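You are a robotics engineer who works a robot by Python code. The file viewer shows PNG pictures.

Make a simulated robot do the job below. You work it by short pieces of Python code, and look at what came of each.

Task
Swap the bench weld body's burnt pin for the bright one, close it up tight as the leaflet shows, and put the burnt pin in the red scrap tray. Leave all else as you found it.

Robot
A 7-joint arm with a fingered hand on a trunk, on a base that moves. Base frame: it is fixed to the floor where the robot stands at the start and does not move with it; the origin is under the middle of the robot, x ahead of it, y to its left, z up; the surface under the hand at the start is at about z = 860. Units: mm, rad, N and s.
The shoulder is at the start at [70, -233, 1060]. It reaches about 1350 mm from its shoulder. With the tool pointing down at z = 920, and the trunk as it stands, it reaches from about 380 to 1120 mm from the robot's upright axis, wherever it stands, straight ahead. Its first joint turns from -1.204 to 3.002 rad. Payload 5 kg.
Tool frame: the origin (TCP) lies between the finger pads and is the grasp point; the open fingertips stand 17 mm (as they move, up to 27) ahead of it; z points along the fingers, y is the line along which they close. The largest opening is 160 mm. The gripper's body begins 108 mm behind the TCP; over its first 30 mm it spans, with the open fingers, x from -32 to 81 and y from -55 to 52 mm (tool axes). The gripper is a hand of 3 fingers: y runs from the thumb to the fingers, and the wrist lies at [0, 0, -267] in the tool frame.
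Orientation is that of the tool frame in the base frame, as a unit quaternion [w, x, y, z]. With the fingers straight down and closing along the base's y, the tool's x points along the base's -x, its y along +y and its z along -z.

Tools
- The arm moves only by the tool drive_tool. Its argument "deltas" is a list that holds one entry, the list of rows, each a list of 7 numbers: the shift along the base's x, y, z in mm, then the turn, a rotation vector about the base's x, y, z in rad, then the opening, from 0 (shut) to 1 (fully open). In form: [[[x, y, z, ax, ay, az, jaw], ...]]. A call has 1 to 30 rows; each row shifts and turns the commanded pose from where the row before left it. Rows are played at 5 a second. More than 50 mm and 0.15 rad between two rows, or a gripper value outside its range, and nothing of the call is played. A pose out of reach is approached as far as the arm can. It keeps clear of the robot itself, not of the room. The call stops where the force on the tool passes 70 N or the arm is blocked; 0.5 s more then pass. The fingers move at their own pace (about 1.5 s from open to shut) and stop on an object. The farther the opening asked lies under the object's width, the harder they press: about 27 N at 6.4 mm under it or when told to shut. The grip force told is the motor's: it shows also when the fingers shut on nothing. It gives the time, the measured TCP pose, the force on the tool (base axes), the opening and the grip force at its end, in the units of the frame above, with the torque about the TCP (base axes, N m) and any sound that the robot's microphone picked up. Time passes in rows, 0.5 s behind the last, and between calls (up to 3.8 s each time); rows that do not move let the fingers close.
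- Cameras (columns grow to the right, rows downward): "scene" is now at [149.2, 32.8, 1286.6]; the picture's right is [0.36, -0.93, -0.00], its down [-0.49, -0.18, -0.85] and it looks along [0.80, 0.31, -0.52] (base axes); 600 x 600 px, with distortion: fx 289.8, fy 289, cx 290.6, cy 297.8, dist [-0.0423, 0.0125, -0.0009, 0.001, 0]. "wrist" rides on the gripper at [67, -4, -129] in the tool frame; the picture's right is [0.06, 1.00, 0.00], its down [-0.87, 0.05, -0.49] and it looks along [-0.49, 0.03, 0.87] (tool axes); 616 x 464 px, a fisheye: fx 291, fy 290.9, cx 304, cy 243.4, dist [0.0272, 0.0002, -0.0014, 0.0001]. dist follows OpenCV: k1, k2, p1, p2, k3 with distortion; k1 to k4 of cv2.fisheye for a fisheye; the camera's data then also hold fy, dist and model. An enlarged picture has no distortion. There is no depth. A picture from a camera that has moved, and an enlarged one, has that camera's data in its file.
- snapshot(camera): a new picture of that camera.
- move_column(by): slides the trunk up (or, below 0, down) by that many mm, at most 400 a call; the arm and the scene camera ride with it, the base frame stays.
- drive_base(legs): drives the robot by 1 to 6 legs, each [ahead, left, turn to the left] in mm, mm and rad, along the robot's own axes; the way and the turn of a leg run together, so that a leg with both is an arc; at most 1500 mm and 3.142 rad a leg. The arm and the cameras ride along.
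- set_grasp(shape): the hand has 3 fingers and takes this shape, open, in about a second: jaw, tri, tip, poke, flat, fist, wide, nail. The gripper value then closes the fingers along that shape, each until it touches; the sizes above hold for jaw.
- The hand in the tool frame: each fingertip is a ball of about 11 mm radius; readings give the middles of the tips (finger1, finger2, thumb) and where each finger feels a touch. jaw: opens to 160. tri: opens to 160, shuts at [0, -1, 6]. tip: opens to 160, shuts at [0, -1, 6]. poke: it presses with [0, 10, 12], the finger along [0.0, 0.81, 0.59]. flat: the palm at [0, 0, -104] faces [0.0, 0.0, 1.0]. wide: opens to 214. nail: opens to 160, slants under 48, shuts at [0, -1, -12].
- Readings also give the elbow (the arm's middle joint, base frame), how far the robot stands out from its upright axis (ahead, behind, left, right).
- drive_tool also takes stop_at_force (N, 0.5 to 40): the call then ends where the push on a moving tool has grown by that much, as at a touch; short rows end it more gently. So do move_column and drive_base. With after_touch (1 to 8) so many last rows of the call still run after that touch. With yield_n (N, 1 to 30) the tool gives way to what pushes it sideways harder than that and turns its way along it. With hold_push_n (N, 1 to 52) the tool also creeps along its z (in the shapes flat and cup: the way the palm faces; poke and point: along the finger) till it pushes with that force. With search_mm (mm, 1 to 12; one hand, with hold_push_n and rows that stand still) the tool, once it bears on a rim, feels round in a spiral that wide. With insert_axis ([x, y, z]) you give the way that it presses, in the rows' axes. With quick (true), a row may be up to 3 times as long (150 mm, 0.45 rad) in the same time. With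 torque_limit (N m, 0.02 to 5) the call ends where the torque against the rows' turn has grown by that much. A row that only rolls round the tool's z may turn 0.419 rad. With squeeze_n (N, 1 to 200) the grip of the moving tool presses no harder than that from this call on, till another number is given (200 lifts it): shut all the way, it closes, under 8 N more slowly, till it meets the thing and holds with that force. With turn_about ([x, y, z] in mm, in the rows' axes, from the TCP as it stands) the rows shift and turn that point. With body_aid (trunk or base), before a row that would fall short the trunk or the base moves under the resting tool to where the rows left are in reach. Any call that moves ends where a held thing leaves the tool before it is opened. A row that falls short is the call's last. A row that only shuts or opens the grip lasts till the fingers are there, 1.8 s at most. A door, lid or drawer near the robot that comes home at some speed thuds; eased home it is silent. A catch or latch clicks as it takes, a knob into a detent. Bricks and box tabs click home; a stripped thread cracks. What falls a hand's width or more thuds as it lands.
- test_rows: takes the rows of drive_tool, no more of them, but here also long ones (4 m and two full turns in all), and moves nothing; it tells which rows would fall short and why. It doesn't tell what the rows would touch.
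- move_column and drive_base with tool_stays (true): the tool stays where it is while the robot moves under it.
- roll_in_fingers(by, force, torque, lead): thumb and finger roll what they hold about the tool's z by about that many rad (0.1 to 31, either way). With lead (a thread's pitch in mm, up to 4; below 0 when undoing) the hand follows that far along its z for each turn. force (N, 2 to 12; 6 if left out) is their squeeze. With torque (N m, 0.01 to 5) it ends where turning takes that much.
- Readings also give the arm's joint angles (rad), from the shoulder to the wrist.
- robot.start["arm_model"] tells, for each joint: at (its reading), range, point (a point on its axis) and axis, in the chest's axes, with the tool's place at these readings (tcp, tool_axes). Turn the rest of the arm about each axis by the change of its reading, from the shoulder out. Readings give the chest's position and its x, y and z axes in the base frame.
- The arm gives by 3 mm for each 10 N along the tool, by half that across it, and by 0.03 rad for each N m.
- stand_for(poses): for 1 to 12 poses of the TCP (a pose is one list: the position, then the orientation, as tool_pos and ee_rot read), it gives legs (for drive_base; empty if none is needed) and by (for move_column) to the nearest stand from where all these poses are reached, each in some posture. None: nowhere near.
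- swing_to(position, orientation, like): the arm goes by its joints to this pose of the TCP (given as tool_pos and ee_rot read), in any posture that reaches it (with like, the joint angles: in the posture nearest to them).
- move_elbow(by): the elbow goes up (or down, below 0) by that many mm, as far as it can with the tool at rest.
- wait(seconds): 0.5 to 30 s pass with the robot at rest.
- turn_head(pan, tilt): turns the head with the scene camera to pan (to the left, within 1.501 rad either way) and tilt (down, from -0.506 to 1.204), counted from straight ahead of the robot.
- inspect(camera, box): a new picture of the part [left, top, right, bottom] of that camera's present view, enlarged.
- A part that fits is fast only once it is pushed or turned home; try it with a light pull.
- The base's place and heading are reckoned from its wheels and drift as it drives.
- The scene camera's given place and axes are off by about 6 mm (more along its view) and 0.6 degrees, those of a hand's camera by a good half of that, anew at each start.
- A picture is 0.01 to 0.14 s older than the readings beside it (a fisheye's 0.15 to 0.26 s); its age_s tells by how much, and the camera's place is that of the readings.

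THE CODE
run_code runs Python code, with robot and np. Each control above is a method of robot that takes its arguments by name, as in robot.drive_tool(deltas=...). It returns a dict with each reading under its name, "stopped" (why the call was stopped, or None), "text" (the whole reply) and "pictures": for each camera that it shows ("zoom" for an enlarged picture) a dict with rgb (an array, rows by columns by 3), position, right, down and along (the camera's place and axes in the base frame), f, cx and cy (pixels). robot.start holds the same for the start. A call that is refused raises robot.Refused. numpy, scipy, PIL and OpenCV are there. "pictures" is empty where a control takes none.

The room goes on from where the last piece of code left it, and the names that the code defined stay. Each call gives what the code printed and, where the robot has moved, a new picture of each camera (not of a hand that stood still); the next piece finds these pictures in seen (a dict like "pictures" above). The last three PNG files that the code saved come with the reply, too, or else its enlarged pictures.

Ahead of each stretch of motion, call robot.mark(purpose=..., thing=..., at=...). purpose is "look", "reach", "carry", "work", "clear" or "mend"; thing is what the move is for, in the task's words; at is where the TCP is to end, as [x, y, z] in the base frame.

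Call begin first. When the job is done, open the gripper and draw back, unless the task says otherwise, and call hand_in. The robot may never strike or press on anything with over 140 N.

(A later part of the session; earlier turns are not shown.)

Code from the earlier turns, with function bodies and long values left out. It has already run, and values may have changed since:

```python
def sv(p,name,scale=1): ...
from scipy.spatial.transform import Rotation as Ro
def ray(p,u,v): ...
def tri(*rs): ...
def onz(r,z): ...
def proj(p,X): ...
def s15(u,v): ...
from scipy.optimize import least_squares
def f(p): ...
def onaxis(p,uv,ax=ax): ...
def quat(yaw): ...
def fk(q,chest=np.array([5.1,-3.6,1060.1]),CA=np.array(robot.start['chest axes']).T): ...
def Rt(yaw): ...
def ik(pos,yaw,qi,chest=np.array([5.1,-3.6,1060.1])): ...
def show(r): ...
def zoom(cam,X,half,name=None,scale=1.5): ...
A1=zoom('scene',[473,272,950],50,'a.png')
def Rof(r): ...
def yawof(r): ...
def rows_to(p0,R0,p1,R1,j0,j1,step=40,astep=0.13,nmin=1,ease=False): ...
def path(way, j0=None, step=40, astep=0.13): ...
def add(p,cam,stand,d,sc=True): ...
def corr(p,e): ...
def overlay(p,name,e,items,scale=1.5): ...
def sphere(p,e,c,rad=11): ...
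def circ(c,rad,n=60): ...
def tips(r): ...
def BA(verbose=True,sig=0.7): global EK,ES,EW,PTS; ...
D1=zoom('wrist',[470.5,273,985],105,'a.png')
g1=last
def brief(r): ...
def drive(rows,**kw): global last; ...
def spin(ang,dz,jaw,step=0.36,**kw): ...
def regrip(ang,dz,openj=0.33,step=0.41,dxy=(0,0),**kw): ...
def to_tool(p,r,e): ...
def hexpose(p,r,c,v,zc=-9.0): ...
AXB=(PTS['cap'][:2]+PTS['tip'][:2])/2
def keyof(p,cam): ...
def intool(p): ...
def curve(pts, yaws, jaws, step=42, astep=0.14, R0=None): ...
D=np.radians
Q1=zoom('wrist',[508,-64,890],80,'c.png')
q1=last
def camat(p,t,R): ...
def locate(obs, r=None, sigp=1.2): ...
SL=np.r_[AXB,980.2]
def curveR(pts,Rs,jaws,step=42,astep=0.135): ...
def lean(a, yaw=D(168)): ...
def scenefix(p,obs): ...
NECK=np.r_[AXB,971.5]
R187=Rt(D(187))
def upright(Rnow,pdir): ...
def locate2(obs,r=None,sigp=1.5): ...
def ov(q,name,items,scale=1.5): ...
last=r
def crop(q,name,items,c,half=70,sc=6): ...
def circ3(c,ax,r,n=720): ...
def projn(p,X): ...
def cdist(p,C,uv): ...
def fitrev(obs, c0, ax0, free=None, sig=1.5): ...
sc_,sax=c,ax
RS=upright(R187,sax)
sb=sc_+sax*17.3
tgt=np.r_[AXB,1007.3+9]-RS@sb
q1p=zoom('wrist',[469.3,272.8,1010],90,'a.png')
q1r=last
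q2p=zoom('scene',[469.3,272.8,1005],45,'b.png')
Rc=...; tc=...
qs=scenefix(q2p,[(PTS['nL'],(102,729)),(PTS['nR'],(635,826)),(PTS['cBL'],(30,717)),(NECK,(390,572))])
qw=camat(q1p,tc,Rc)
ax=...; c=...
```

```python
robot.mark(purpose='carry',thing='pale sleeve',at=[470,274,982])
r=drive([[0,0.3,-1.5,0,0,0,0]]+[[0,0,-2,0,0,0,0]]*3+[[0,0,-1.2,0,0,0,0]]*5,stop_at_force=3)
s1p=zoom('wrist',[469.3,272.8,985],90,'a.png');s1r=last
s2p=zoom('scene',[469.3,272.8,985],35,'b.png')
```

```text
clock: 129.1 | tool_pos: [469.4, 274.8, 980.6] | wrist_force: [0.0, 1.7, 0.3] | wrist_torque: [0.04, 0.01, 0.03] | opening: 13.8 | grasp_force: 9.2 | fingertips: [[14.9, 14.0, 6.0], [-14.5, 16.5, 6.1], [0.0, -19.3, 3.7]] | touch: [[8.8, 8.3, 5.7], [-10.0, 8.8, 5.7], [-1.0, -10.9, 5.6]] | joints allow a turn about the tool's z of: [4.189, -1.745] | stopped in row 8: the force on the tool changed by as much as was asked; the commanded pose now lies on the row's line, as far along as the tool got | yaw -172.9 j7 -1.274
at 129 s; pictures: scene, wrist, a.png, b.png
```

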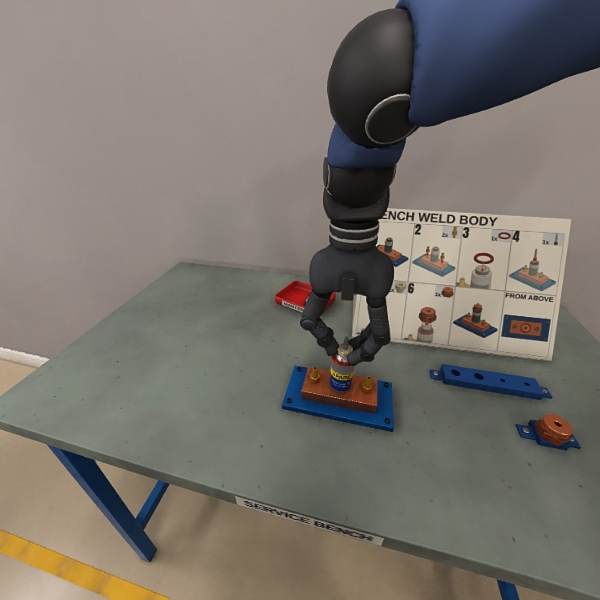

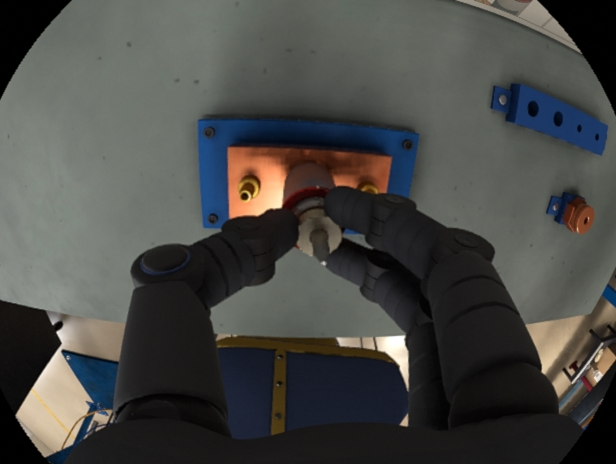

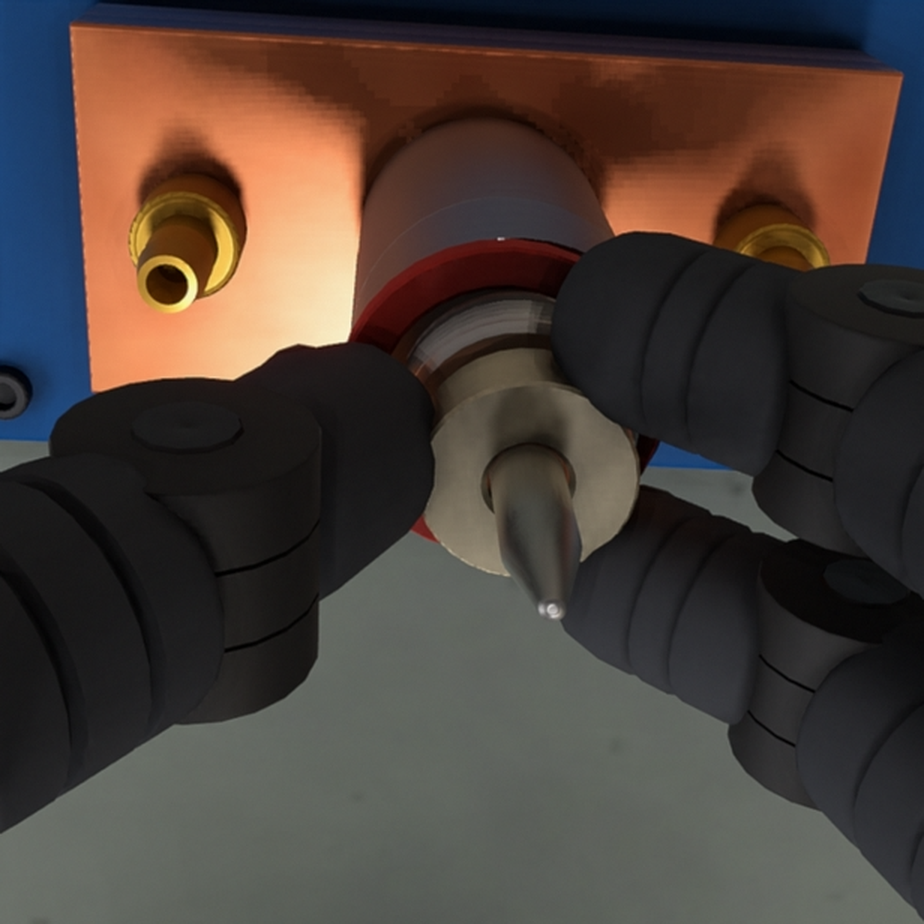

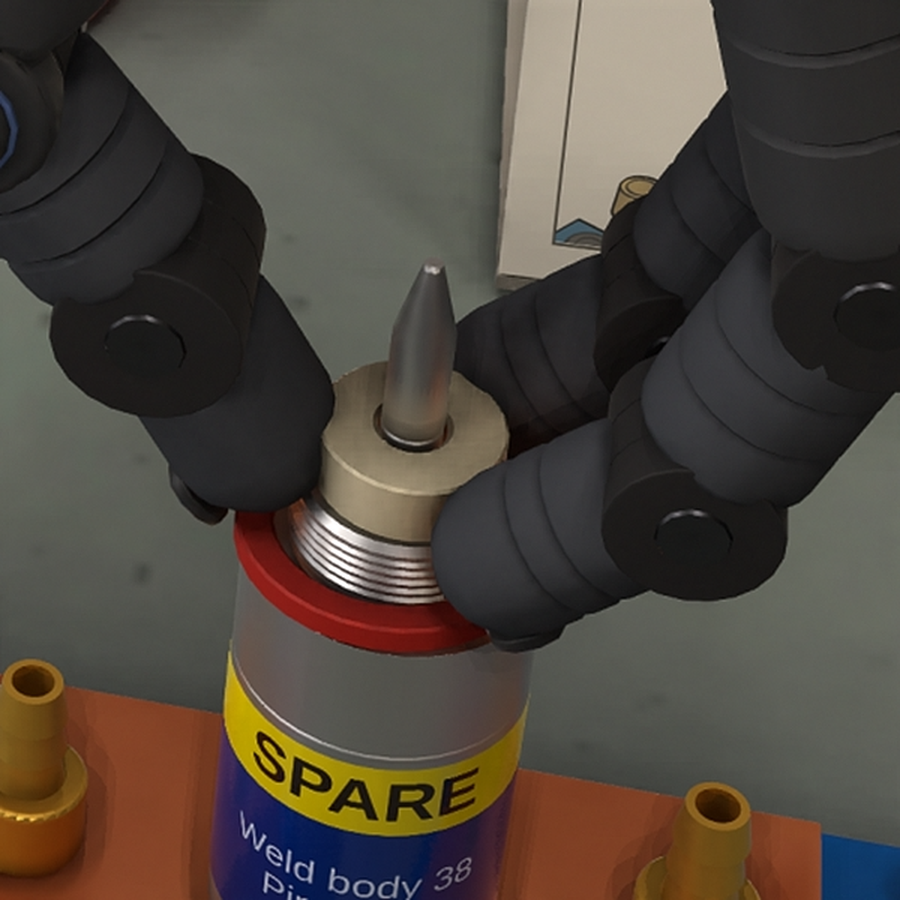

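```python
robot.mark(purpose='clear',thing='pale sleeve',at=[469.5,275,1035])
r=drive([[0,0,0,0,0,0,0.2],[0,0,0,0,0,0,0.22],[0,0,18,0,0,0,0.22],[0,0,34,0,0,0,0.24]])
t2=zoom('scene',[469.3,272.8,985],35,'c.png')
tq,Rq=locate2([(Q1,PTS['rv3'],(282,407)),(Q1,PTS['rv4'],(785,438))],r=q1)
CAP=onz(ray(camat(Q1,tq,Rq),*s15(544,537)),894.4);print(CAP)
robot.mark(purpose='reach',thing='cap of the bench weld body',at=[float(CAP[0]),float(CAP[1]),886.5])
r=drive(curveR([[478,190,1030],[503,-30,960],[CAP[0],CAP[1],922]],[R187]*3,[0.24,0.3,0.33,0.33],step=40)+[[0,0,0,0,0,0,0.33]]*2);CMDR=R187
u1p=zoom('wrist',CAP,80,'a.png');u1r=last
u2p=zoom('scene',CAP,45,'b.png')
```

```text
clock: 131.7 | tool_pos: [468.9, 272.8, 1034.2] | wrist_force: [-0.9, -1.1, -0.7] | wrist_torque: [0.05, -0.02, -0.02] | opening: 39.3 | grasp_force: 0.1 | fingertips: [[14.3, 29.9, 6.1], [-15.3, 29.8, 5.7], [-0.2, -30.7, 4.5]] | joints allow a turn about the tool's z of: [4.363, -1.745] | yaw -172.9 j7 -1.326
tcp [507.97 -62.65 925.89] read [505.7 -66.6 925. ] rot [ 0.91 -0.56 -0.01] res [-0.65 -0.14  0.37 -0.04]
[506.84 -64.23 894.4 ]
clock: 134.2 | tool_pos: [505.4, -61.3, 921.0] | wrist_force: [-0.4, 0.4, -0.4] | mean force: [0.63, -0.52, -0.55] | wrist_torque: [0.0, -0.02, 0.0] | opening: 52.6 | grasp_force: 0.1 | fingertips: [[15.1, 36.4, 6.7], [-15.0, 37.4, 5.8], [0.5, -38.5, 4.3]] | joints allow a turn about the tool's z of: [4.887, -1.047] | yaw -172.8 j7 -1.862
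at 134 s; pictures: scene, wrist, c.png, a.png, b.png
```

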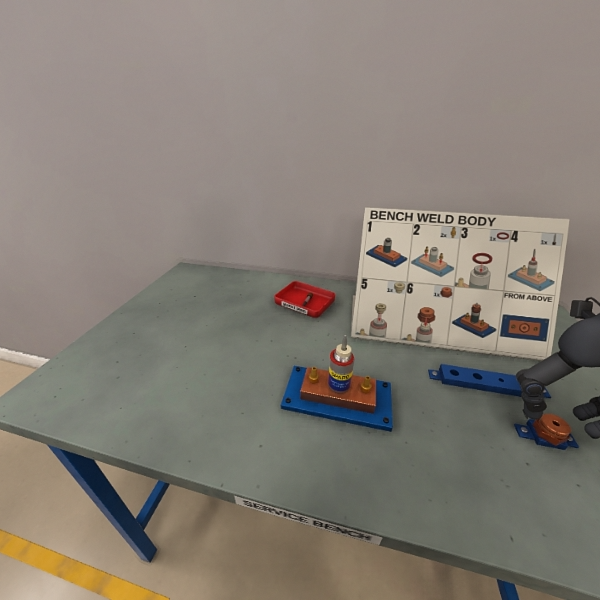

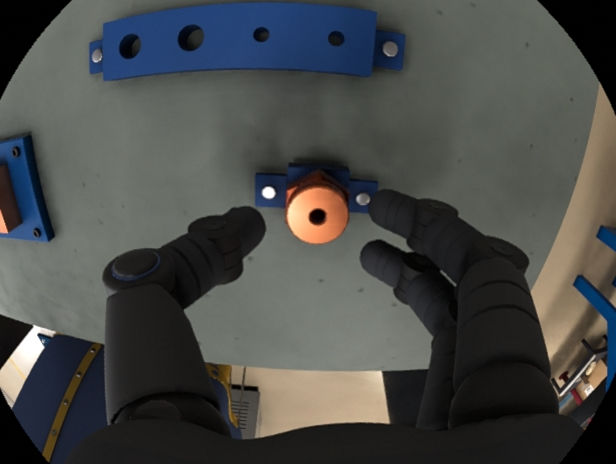

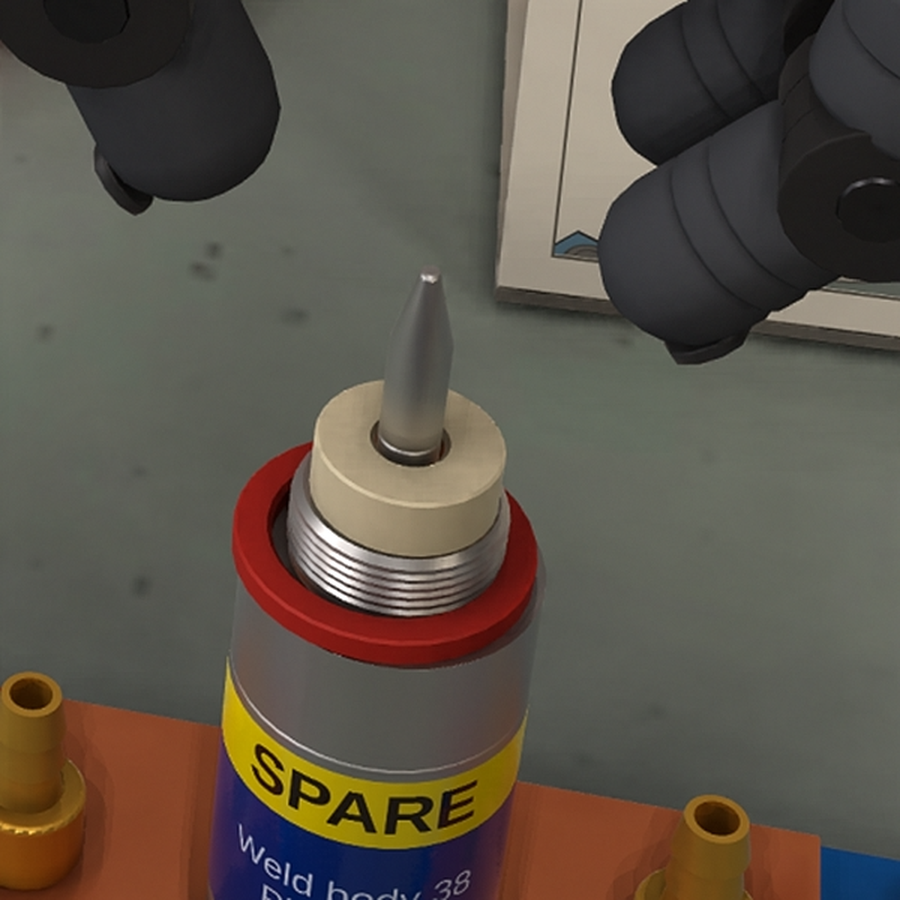

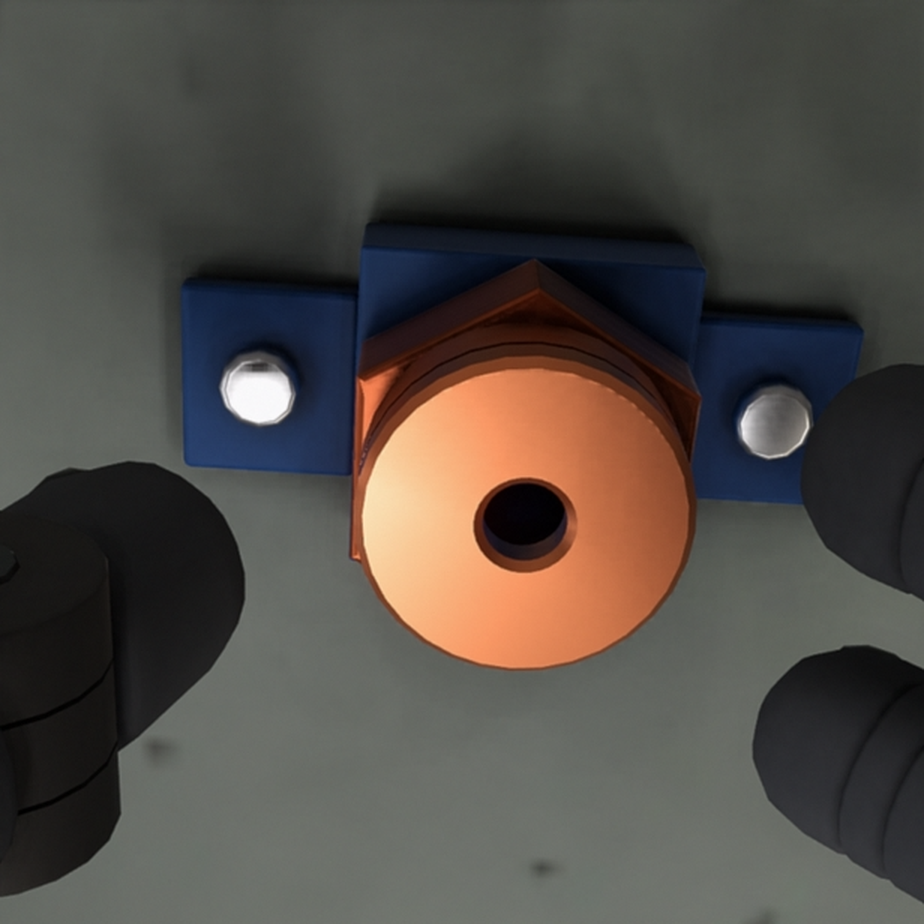

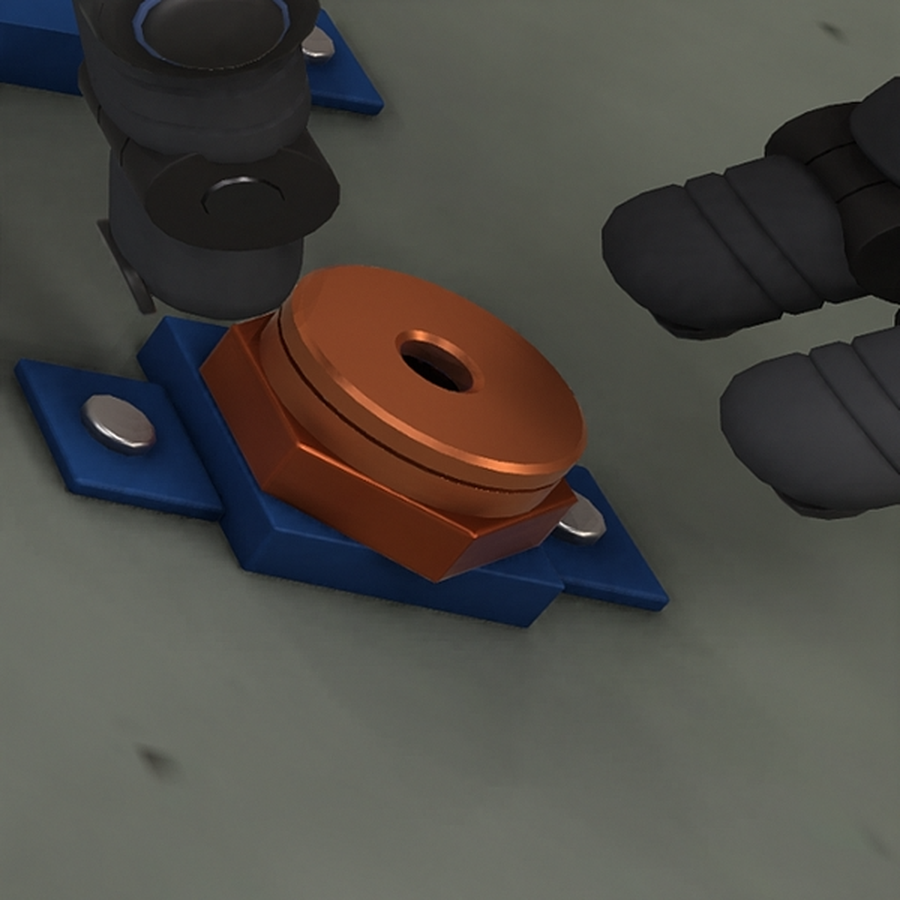

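```python
tq,Rq=locate2([(u1p,PTS['rv3'],(258,389)),(u1p,PTS['rv4'],(774,423))],r=u1r)
CAP=onz(ray(camat(u1p,tq,Rq),*s15(526,526)),894.4);print(CAP)
d=np.r_[CAP[:2],886.6]-R187@np.array([0,-0.3,0])-tq;print(d)
robot.mark(purpose='reach',thing='cap of the bench weld body',at=[float(CAP[0]),float(CAP[1]),886.5])
r=drive([[d[0]*w,d[1]*w,d[2]*z,0,0,0,j] for w,z,j in zip([.6,.4,0,0,0],[.3,.3,.25,.15,0],[.33,.32,.3,.29,.28])]+[[0,0,0,0,0,0,0]]*3,squeeze_n=200)
v1p=zoom('wrist',CAP,105,'a.png');v1r=last
v2p=zoom('scene',CAP,45,'b.png')
```

```text
tcp [507.91 -61.24 921.28] read [505.4 -61.3 921. ] rot [ 0.2  -0.54  0.74] res [-0.27  0.13  0.31 -0.3 ]
[506.75 -63.97 894.4 ]
[ -1.13  -3.03 -34.68]
clock: 137.0 | tool_pos: [507.0, -67.0, 885.7] | wrist_force: [0.3, -2.1, -0.8] | mean force: [-0.03, -0.9, 0.61] | wrist_torque: [-0.07, 0.03, 0.01] | opening: 33.4 | grasp_force: 22.1 | fingertips: [[15.0, 24.3, 5.8], [-14.9, 24.4, 6.2], [0.2, -30.0, 3.6]] | touch: [[13.0, 17.9, 6.1], [-11.5, 18.1, 6.8], [0.1, -21.6, 3.8]] | joints allow a turn about the tool's z of: [4.712, -1.047] | yaw -172.8 j7 -1.854
at 137 s; pictures: scene, wrist, a.png, b.png
```

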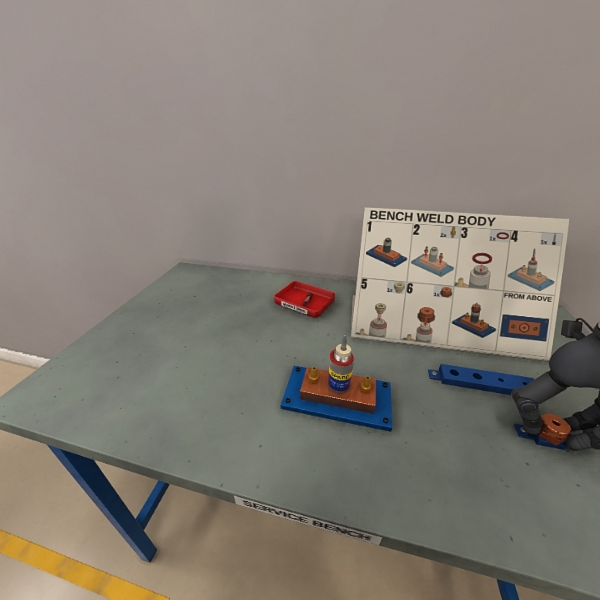

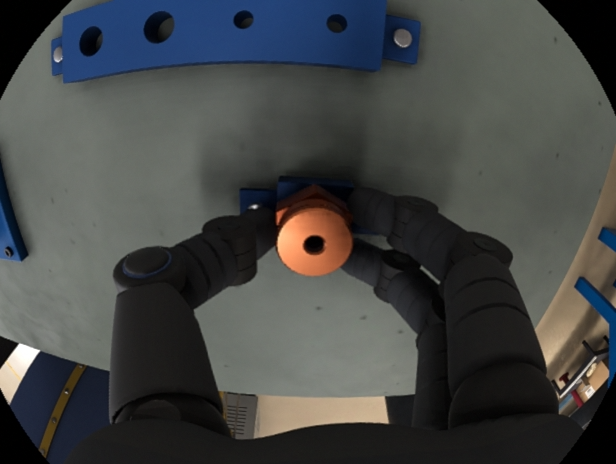

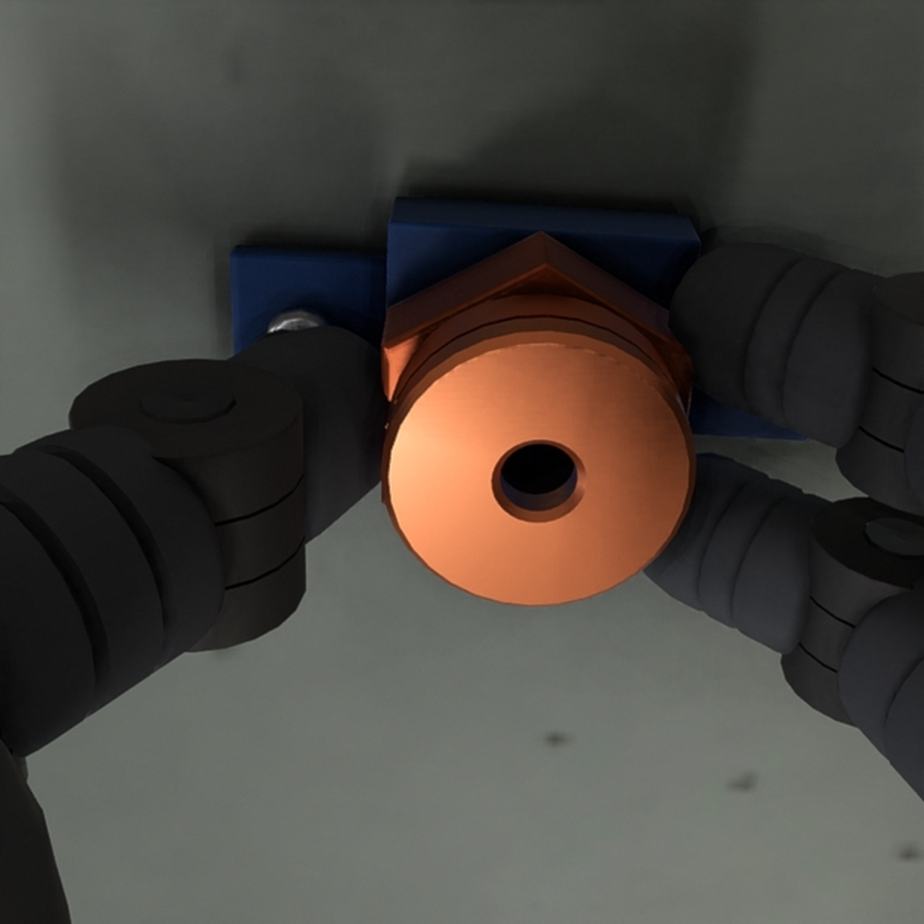

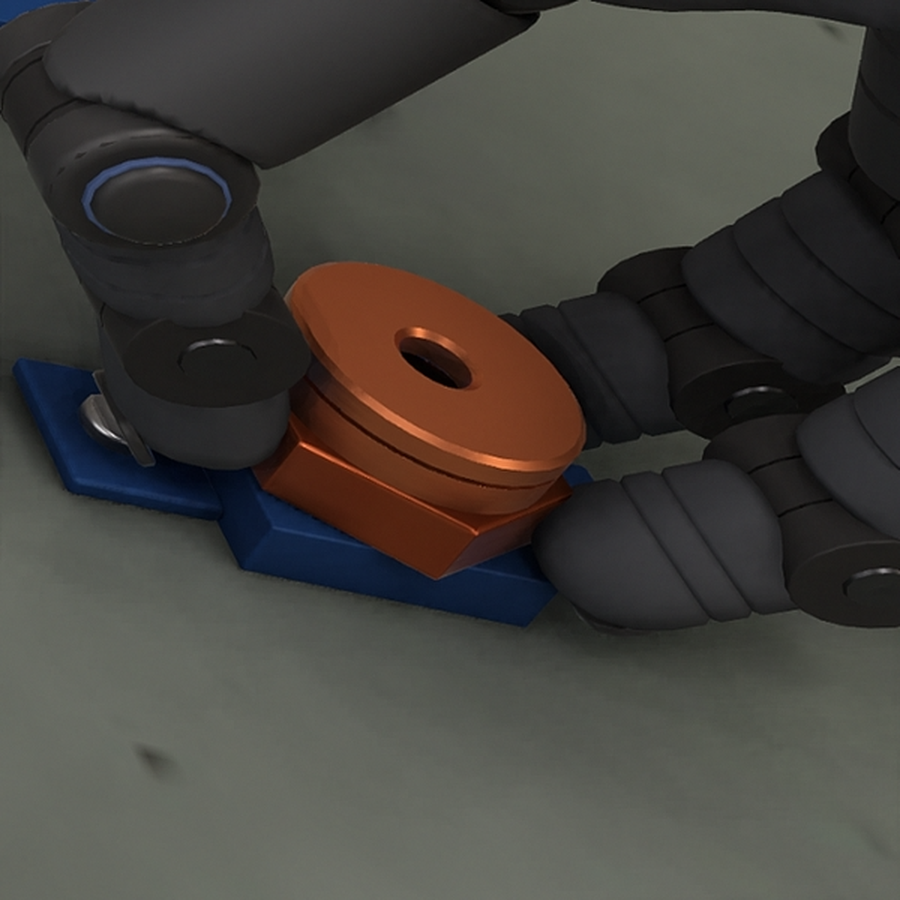

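```python
robot.mark(purpose='carry',thing='cap of the bench weld body',at=[469.2,272.8,986])
R277=Rt(D(277));COFF=np.array([-0.3,-1.5,0]);tgt=np.r_[AXB,1032]-R277@COFF
p0=np.array(last['tool_pos'])
rows=curveR([p0+[0,0,22],[503,-10,975],[480,180,1040],tgt],[R187,Rt(D(200)),Rt(D(255)),R277],[0]*5,step=36,astep=0.13)+[[0,0,0,0,0,0,0]]*2
tr=robot.test_rows(deltas=[rows])['text'];print(len(rows),tr)
if tr.startswith('every'):
    r=drive(rows);CMDR=R277
    w1p=zoom('wrist',[469.3,272.8,1015],105,'a.png');w1r=last
    w2p=zoom('scene',[469.3,272.8,1000],45,'b.png')
```

```text
16 every row is in reach
fingertips at the last pose, as now bent (base frame): [[493.0, 293.0, 1027.0], [496.0, 263.0, 1027.0], [440.0, 271.0, 1029.0]]
clock: 140.7 | tool_pos: [469.9, 274.4, 1032.9] | wrist_force: [-1.0, -1.0, -1.3] | mean force: [-0.04, 0.59, -1.67] | wrist_torque: [0.0, 0.0, -0.02] | opening: 32.5 | grasp_force: 27.3 | fingertips: [[15.0, 24.3, 5.8], [-14.4, 21.6, 5.3], [0.0, -28.6, 3.6]] | touch: [[13.7, 16.8, 6.1], [-8.4, 18.3, 5.7], [0.1, -20.1, 4.4]] | joints allow a turn about the tool's z of: [5.934, -0.175] | yaw -83.2 j7 -2.882
at 141 s; pictures: scene, wrist, a.png, b.png
```

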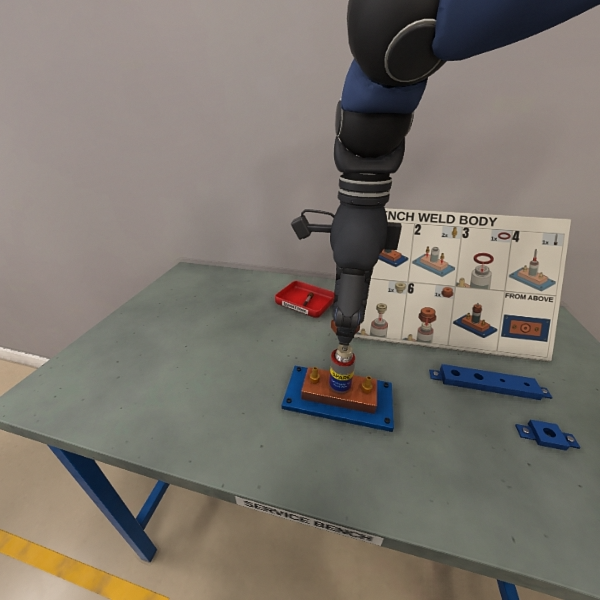

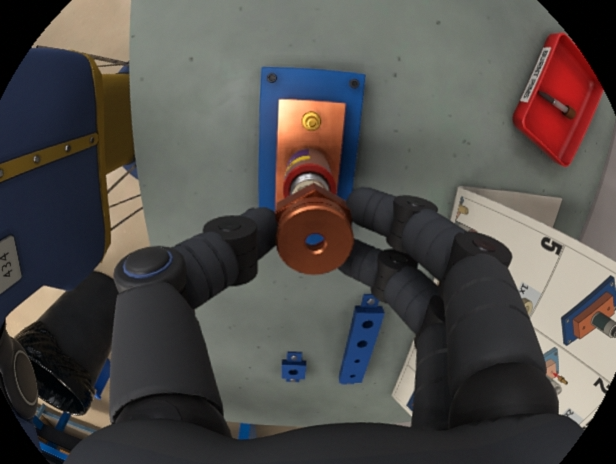

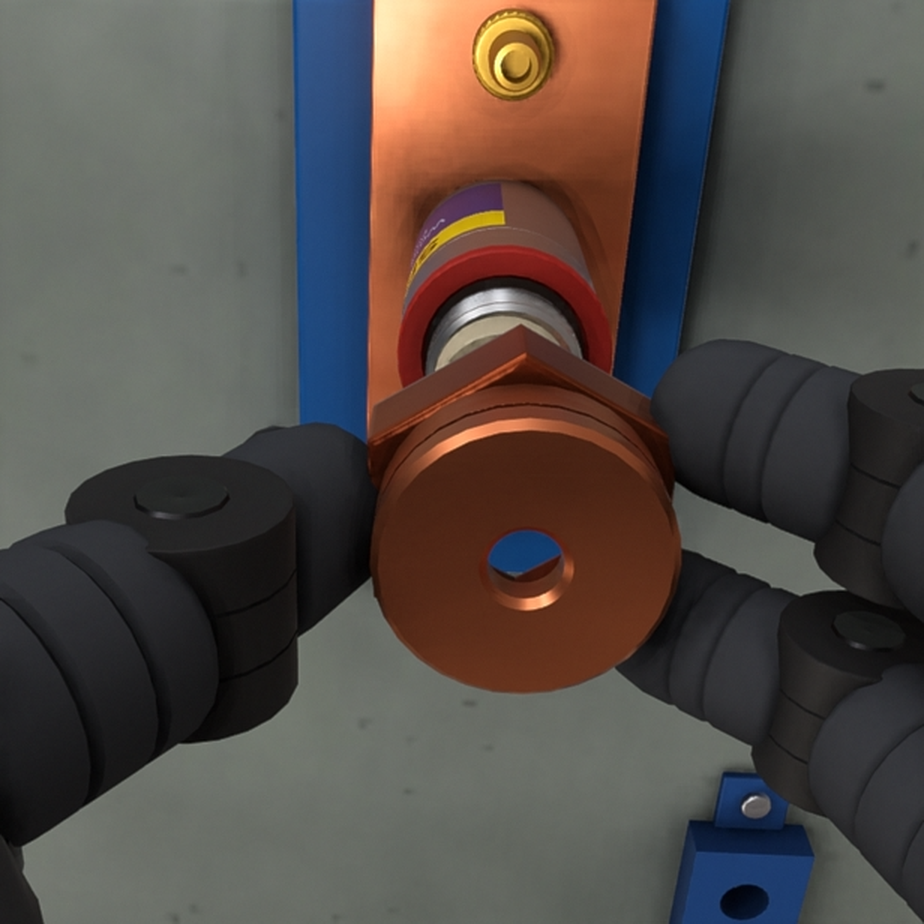

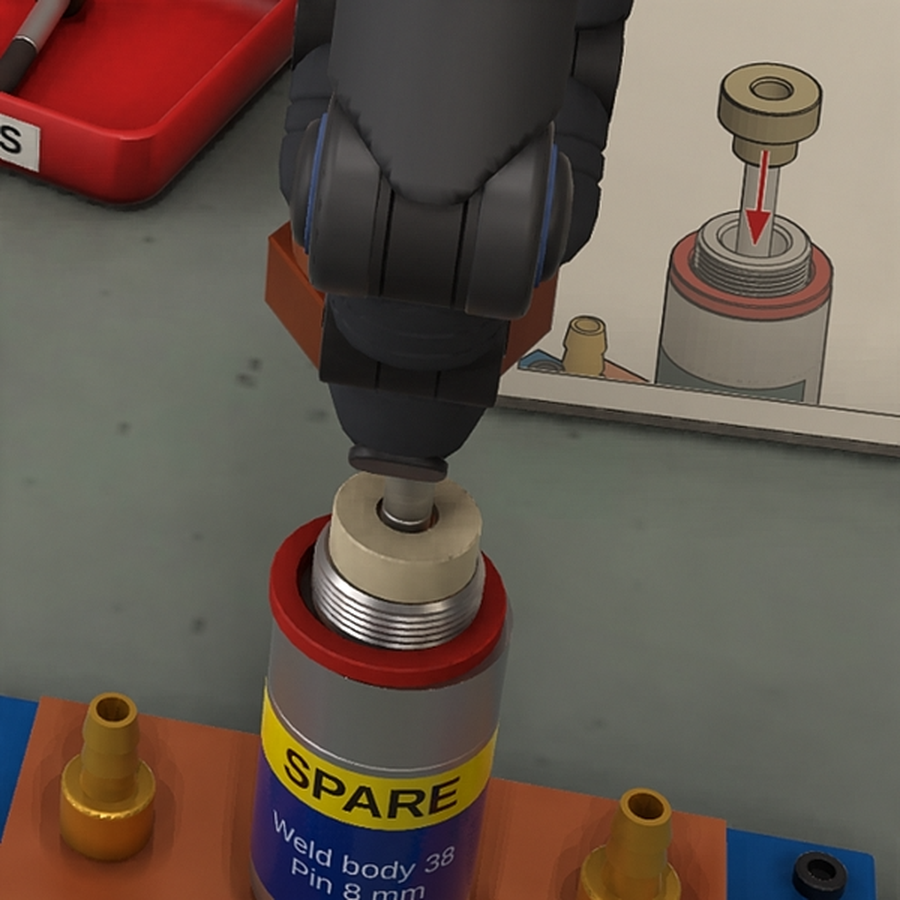

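```python
def fitcap(obs,c0,yaw0,prior_tilt=0.1):
    # obs: (camera, kind, pixel); kind 'c' = middle of the top, (k,depth) = hexagon corner k, ('o',depth,r) = point on a circle
    def f(x):
        R=Ro.from_rotvec([x[3],x[4],0]).as_matrix()@Rt(x[5]);res=[]
        for p,k,uv in obs:
            if k=='c': res+=list(proj(p,x[:3])-s15(*uv))
            elif k[0]=='o': res+=[cdist(p,circ3(x[:3]+R[:,2]*k[1],R[:,2],k[2]*x[6]/21.5),uv)]
            else:
                a=k[0]*np.pi/3;res+=list(proj(p,x[:3]+R@np.array([x[6]*np.cos(a),x[6]*np.sin(a),x[7] if k[1]=='t' else x[8]]))-s15(*uv))
        return np.r_[res,x[3:5]/prior_tilt,(x[6:9]-HEXM)/HEXS]
    s=least_squares(f,np.r_[c0,0,0,yaw0,HEXM],x_scale=[1,1,1,.02,.02,.02,1,1,1],loss='soft_l1')
    sd=np.sqrt(np.diag(np.linalg.inv(s.jac.T@s.jac)));R=Ro.from_rotvec([s.x[3],s.x[4],0]).as_matrix()@Rt(s.x[5])
    print('top',s.x[:3],'rot',np.degrees(s.x[3:6]),'model',s.x[6:],'sd',sd[:3],np.degrees(sd[3:6]),'\nres',s.fun);return s.x,R
HEXM=np.array([21.4,11.3,22.8]);HEXS=np.array([.5,1,1])
t0_,R0_=locate2([(D1,PTS['nL'],(667,33)),(D1,PTS['cBL'],(838,14)),(D1,PTS['tip'],(512,562))],r=g1)
qw0=camat(D1,t0_,R0_);qs0=scenefix(A1,[(PTS['nL'],(165,472)),(PTS['nR'],(642,559)),(PTS['tip'],(442,181)),(PTS['cFR'],(712,810))])
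x,_=fitcap([(qw0,'c',(507,470)),(qw0,(0,'t'),(519,260)),(qw0,(0,'b'),(515,227)),(qw0,(-1,'t'),(358,340)),(qw0,(-1,'b'),(360,302)),
 (qs0,'c',(432,261)),(qs0,(0,'t'),(313,336)),(qs0,(0,'b'),(308,388)),(qs0,(-1,'t'),(416,395)),(qs0,(-1,'b'),(408,446)),(qs0,(-2,'t'),(528,370)),(qs0,(-2,'b'),(520,424))],np.r_[AXB,988],D(-53),prior_tilt=0.003)
HEXM=x[6:9];HEXS=np.array([.1,.15,.15]);CAP0=x.copy()
tc,Rc=locate2([(w1p,PTS['nL'],(517,65)),(w1p,PTS['rv1'],(756,804)),(w1p,PTS['h1'],(744,903))],r=w1r)
qw=camat(w1p,tc,Rc);qs=scenefix(w2p,[(PTS['nL'],(114,710)),(PTS['nR'],(645,806)),(PTS['cBL'],(41,697)),(SL,(407,514))])
x,Rcap=fitcap([(qw,'c',(525,570)),(qw,(0,'t'),(525,354)),(qw,(0,'b'),(521,325)),(qw,(-1,'t'),(372,443)),(qw,(-1,'b'),(374,405)),(qw,(1,'t'),(668,435)),
 (qs,(0,'t'),(268,236)),(qs,(0,'b'),(265,300)),(qs,(3,'b'),(551,328))],np.r_[AXB,1042],D(277))
print('in tool',Rc.T@(x[:3]-tc),'bottom',x[:3]+Rcap[:,2]*x[8])
pts=[x[:3]+Rcap@np.array([x[6]*np.cos(k*np.pi/3),x[6]*np.sin(k*np.pi/3),h]) for k in range(6) for h in x[7:9]]
it=[(pts,'lime'),(circ3(x[:3],Rcap[:,2],17.5,50),'cyan'),(circ(NECK,13.6,40),'yellow'),(circ(SL,11.9,40),'white')]
ov(qw,'a.png',it);ov(qs,'b.png',it)
```

```text
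tcp [469.24 273.06 978.66] read [469.4 273.8 977.8] rot [ 1.1  -0.78  0.18] res [-0.41  0.26  0.6  -0.19 -0.11 -0.01]
scene res [-0.01  0.1  -0.13 -0.26  0.11 -0.1   0.04  0.32]
top [469.71 272.69 987.68] rot [ -0.02   0.02 -52.52] model [21.76 11.64 24.2 ] sd [0.18 0.12 0.41] [0.17 0.17 0.44] 
res [ 0.77  0.41 -0.09 -0.01 -0.32 -0.77 -1.08 -1.82  2.52 -2.2   0.18  1.64
  1.85 -0.31  1.68 -0.96  0.16 -0.12  0.92  0.26  0.15 -0.17 -0.12 -1.93
 -0.12  0.1   0.72  0.34  1.4 ]
tcp [ 470.43  274.04 1033.39] read [ 469.9  274.4 1032.9] rot [-0.07 -1.24  3.26] res [-0.38  0.06  0.63  0.98  0.14 -0.96]
scene res [-0.65 -0.    0.81  0.53  0.34  0.26 -0.52 -0.8 ]
top [ 469.36  276.27 1044.25] rot [  0.22   0.14 281.6 ] model [21.68 11.73 24.18] sd [0.23 0.25 0.31] [0.77 0.85 0.64] 
res [ 0.86 -3.61 -1.89 -0.31 -1.65 -2.65 -2.81 -0.23  0.92 -0.07  6.1   0.84
  5.04 -0.58  2.75 -0.5   0.5   0.3   0.04  0.02 -0.78  0.61 -0.14]
in tool [  2.36  -0.74 -10.86] bottom [ 469.3   276.36 1020.07]
at 141 s; pictures: a.png, b.png
```

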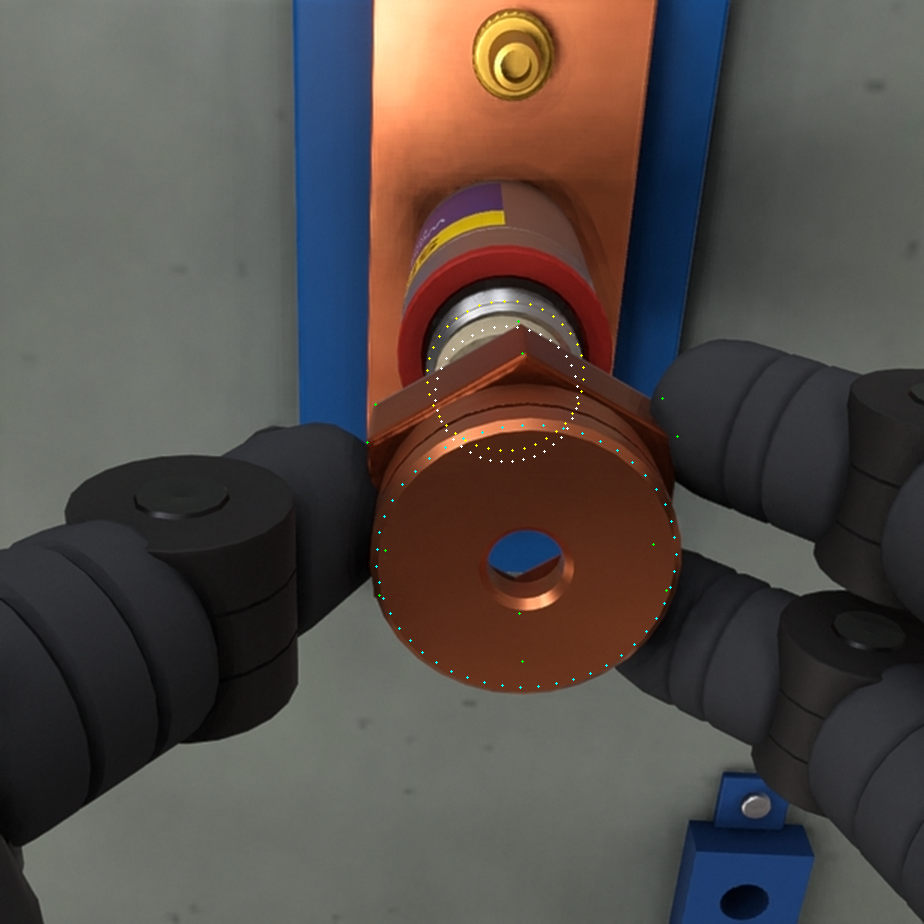

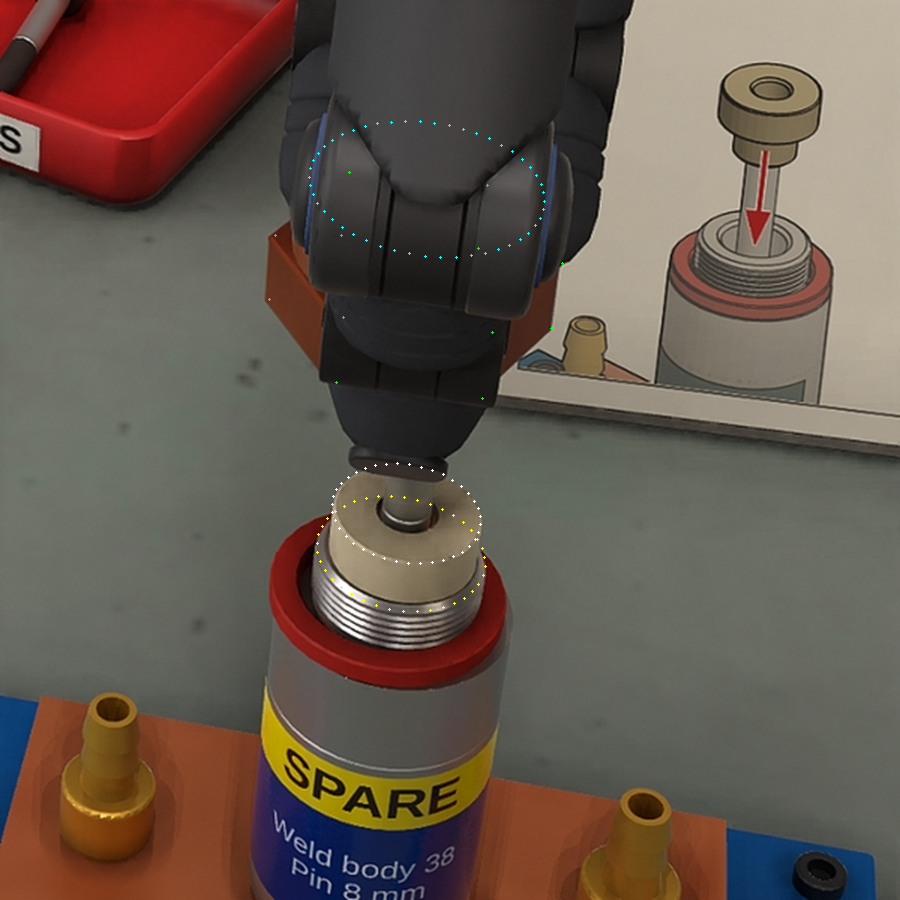

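```python
robot.mark(purpose='carry',thing='cap of the bench weld body',at=[470.4,270.4,983])
r=drive([[0,-2,-4,0,0,0,0],[0,-1.7,-4.5,0,0,0,0]]+[[0,0,-5,0,0,0,0]]*5+[[0,0,-3,0,0,0,0],[0,0,0,0,0,0,0]],stop_at_force=4)
x1p=zoom('wrist',[469.3,272.8,995],105,'a.png');x1r=last
x2p=zoom('scene',[469.3,272.8,990],45,'b.png')
```

```text
clock: 142.8 | tool_pos: [472.1, 270.2, 995.5] | wrist_force: [-0.1, -0.3, -1.9] | wrist_torque: [-0.04, -0.02, 0.0] | opening: 32.3 | grasp_force: 26.8 | fingertips: [[15.0, 24.3, 5.8], [-14.2, 22.1, 6.2], [0.0, -28.6, 3.6]] | touch: [[13.6, 16.6, 5.8], [-8.3, 17.6, 5.2], [0.2, -20.2, 4.0]] | joints allow a turn about the tool's z of: [5.934, -0.175] | yaw -83.2 j7 -2.854
at 143 s; pictures: scene, wrist, a.png, b.png
```

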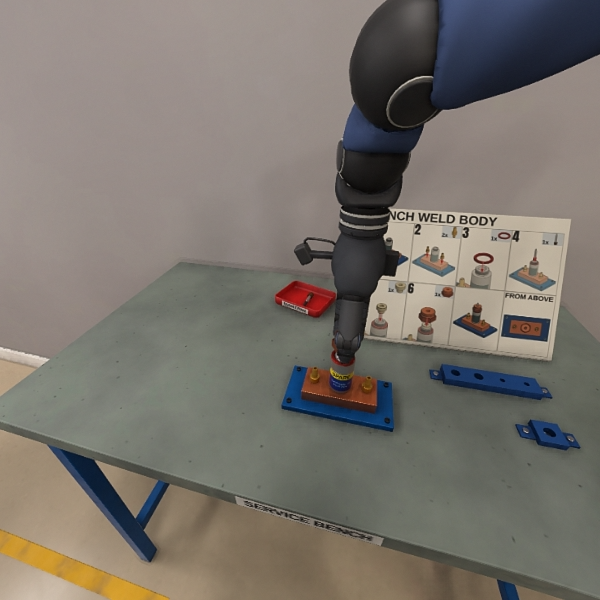

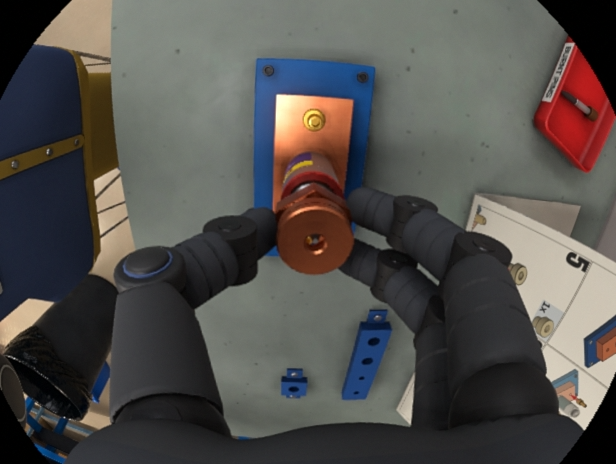

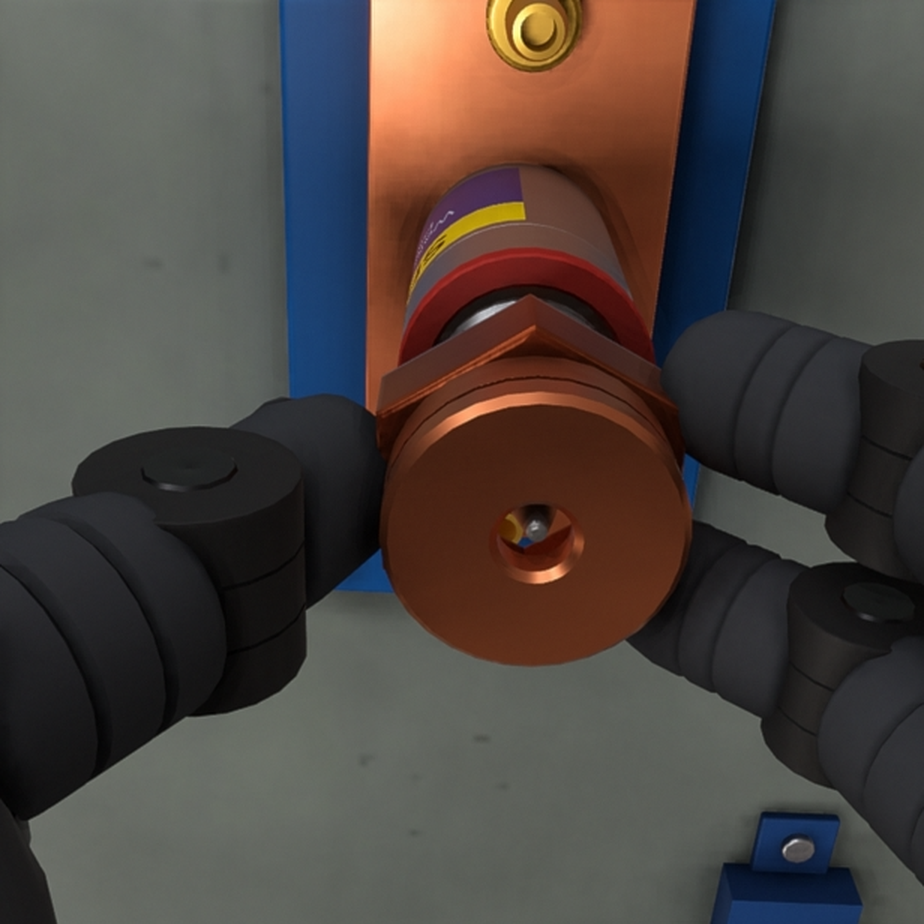

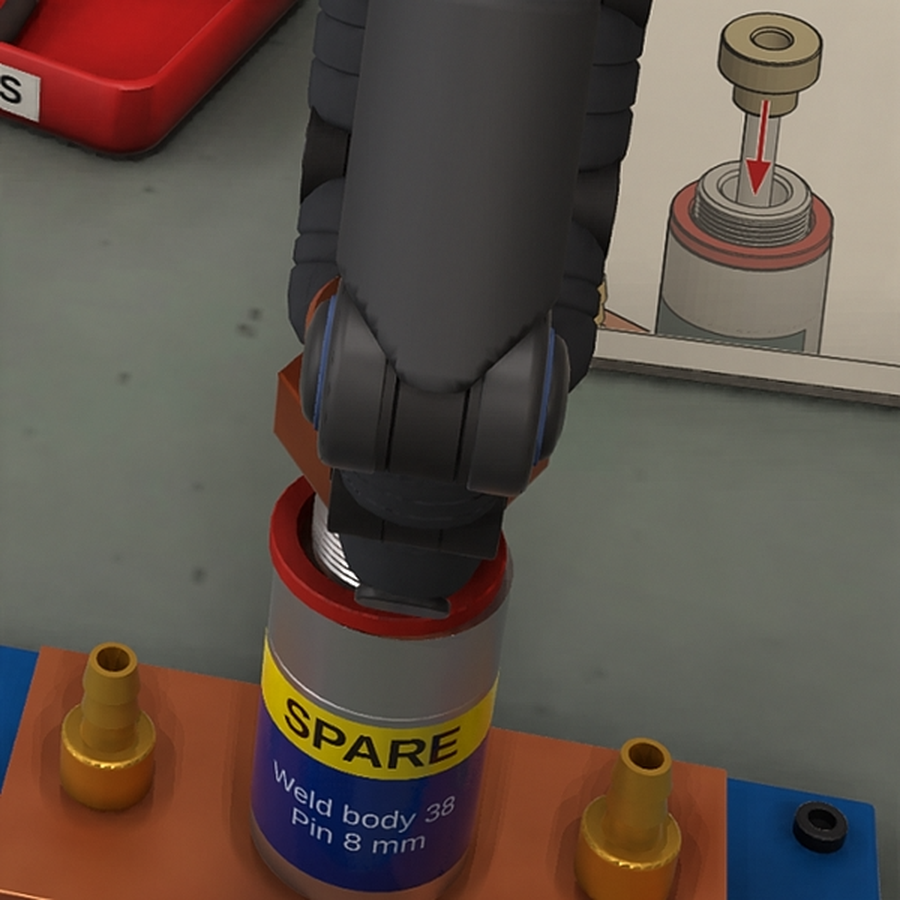

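```python
tc,Rc=locate2([(x1p,PTS['nL'],(537,28)),(x1p,PTS['rv1'],(798,849)),(x1p,np.r_[AXB,1007.0],(535,527))],r=x1r)
qw=camat(x1p,tc,Rc);qs=scenefix(x2p,[(PTS['nL'],(114,660)),(PTS['nR'],(645,756)),(PTS['cBL'],(41,647)),(PTS['bBR'],(820,823))])
x,Rcap=fitcap([(qw,'c',(536,543)),(qw,(0,'t'),(536,326)),(qw,(0,'b'),(531,294)),(qw,(-1,'t'),(380,415)),(qw,(-1,'b'),(383,376)),
 (qs,(0,'t'),(279,372)),(qs,(0,'b'),(274,433))],np.r_[AXB,1006],D(281),prior_tilt=0.01)
print('in tool',Rc.T@(x[:3]-tc),'bottom',x[:3]+Rcap[:,2]*x[8],'ref',CAP0[:3])
```

```text
tcp [470.68 269.43 996.25] read [472.1 270.2 995.5] rot [-0.04 -1.21  1.88] res [-0.09  0.    0.43  0.01 -0.22  0.06]
scene res [-0.8  -0.2   0.72  0.21  0.26  0.19 -0.19 -0.23]
top [ 469.7   271.54 1007.64] rot [  0.05   0.31 280.58] model [21.8  11.65 24.24] sd [0.17 0.24 0.35] [0.49 0.51 0.54] 
res [ 0.39 -2.14 -0.55  0.14 -0.09 -0.54 -2.15 -0.36  0.79  0.09  5.03 -0.2
  4.23 -1.02  0.09  0.53  0.4   0.11  0.26]
in tool [  2.25  -0.67 -11.39] bottom [469.57 271.56 983.4 ] ref [469.71 272.69 987.68]
at 143 s; pictures: none, as the robot has not moved
```

```python
robot.mark(purpose='carry',thing='cap of the bench weld body',at=[470.4,270.6,982.5])
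r=drive([[-0.2,1.2,-1.5,0,0,0,0],[0,0,-3.5,0,0,0,0],[0,0,-3.5,0,0,0,0]]+[[0,0,-1.5,0,0,0,0]]*7,stop_at_force=4)
y1p=zoom('wrist',[469.3,272.8,990],105,'a.png');y1r=last
y2p=zoom('scene',[469.3,272.8,985],45,'b.png')
```

```text
clock: 145.0 | tool_pos: [470.2, 269.9, 984.6] | wrist_force: [2.5, -2.2, -0.3] | wrist_torque: [0.03, -0.11, -0.02] | opening: 32.3 | grasp_force: 27.1 | fingertips: [[15.0, 24.3, 5.8], [-14.2, 22.1, 6.2], [0.0, -28.6, 3.6]] | touch: [[14.0, 17.2, 6.1], [-9.3, 18.0, 6.2], [0.4, -20.1, 3.5]] | joints allow a turn about the tool's z of: [5.76, -0.175] | stopped in row 8: the force on the tool changed by as much as was asked; the commanded pose now lies on the row's line, as far along as the tool got | yaw -83.2 j7 -2.84
at 145 s; pictures: scene, wrist, a.png, b.png
```

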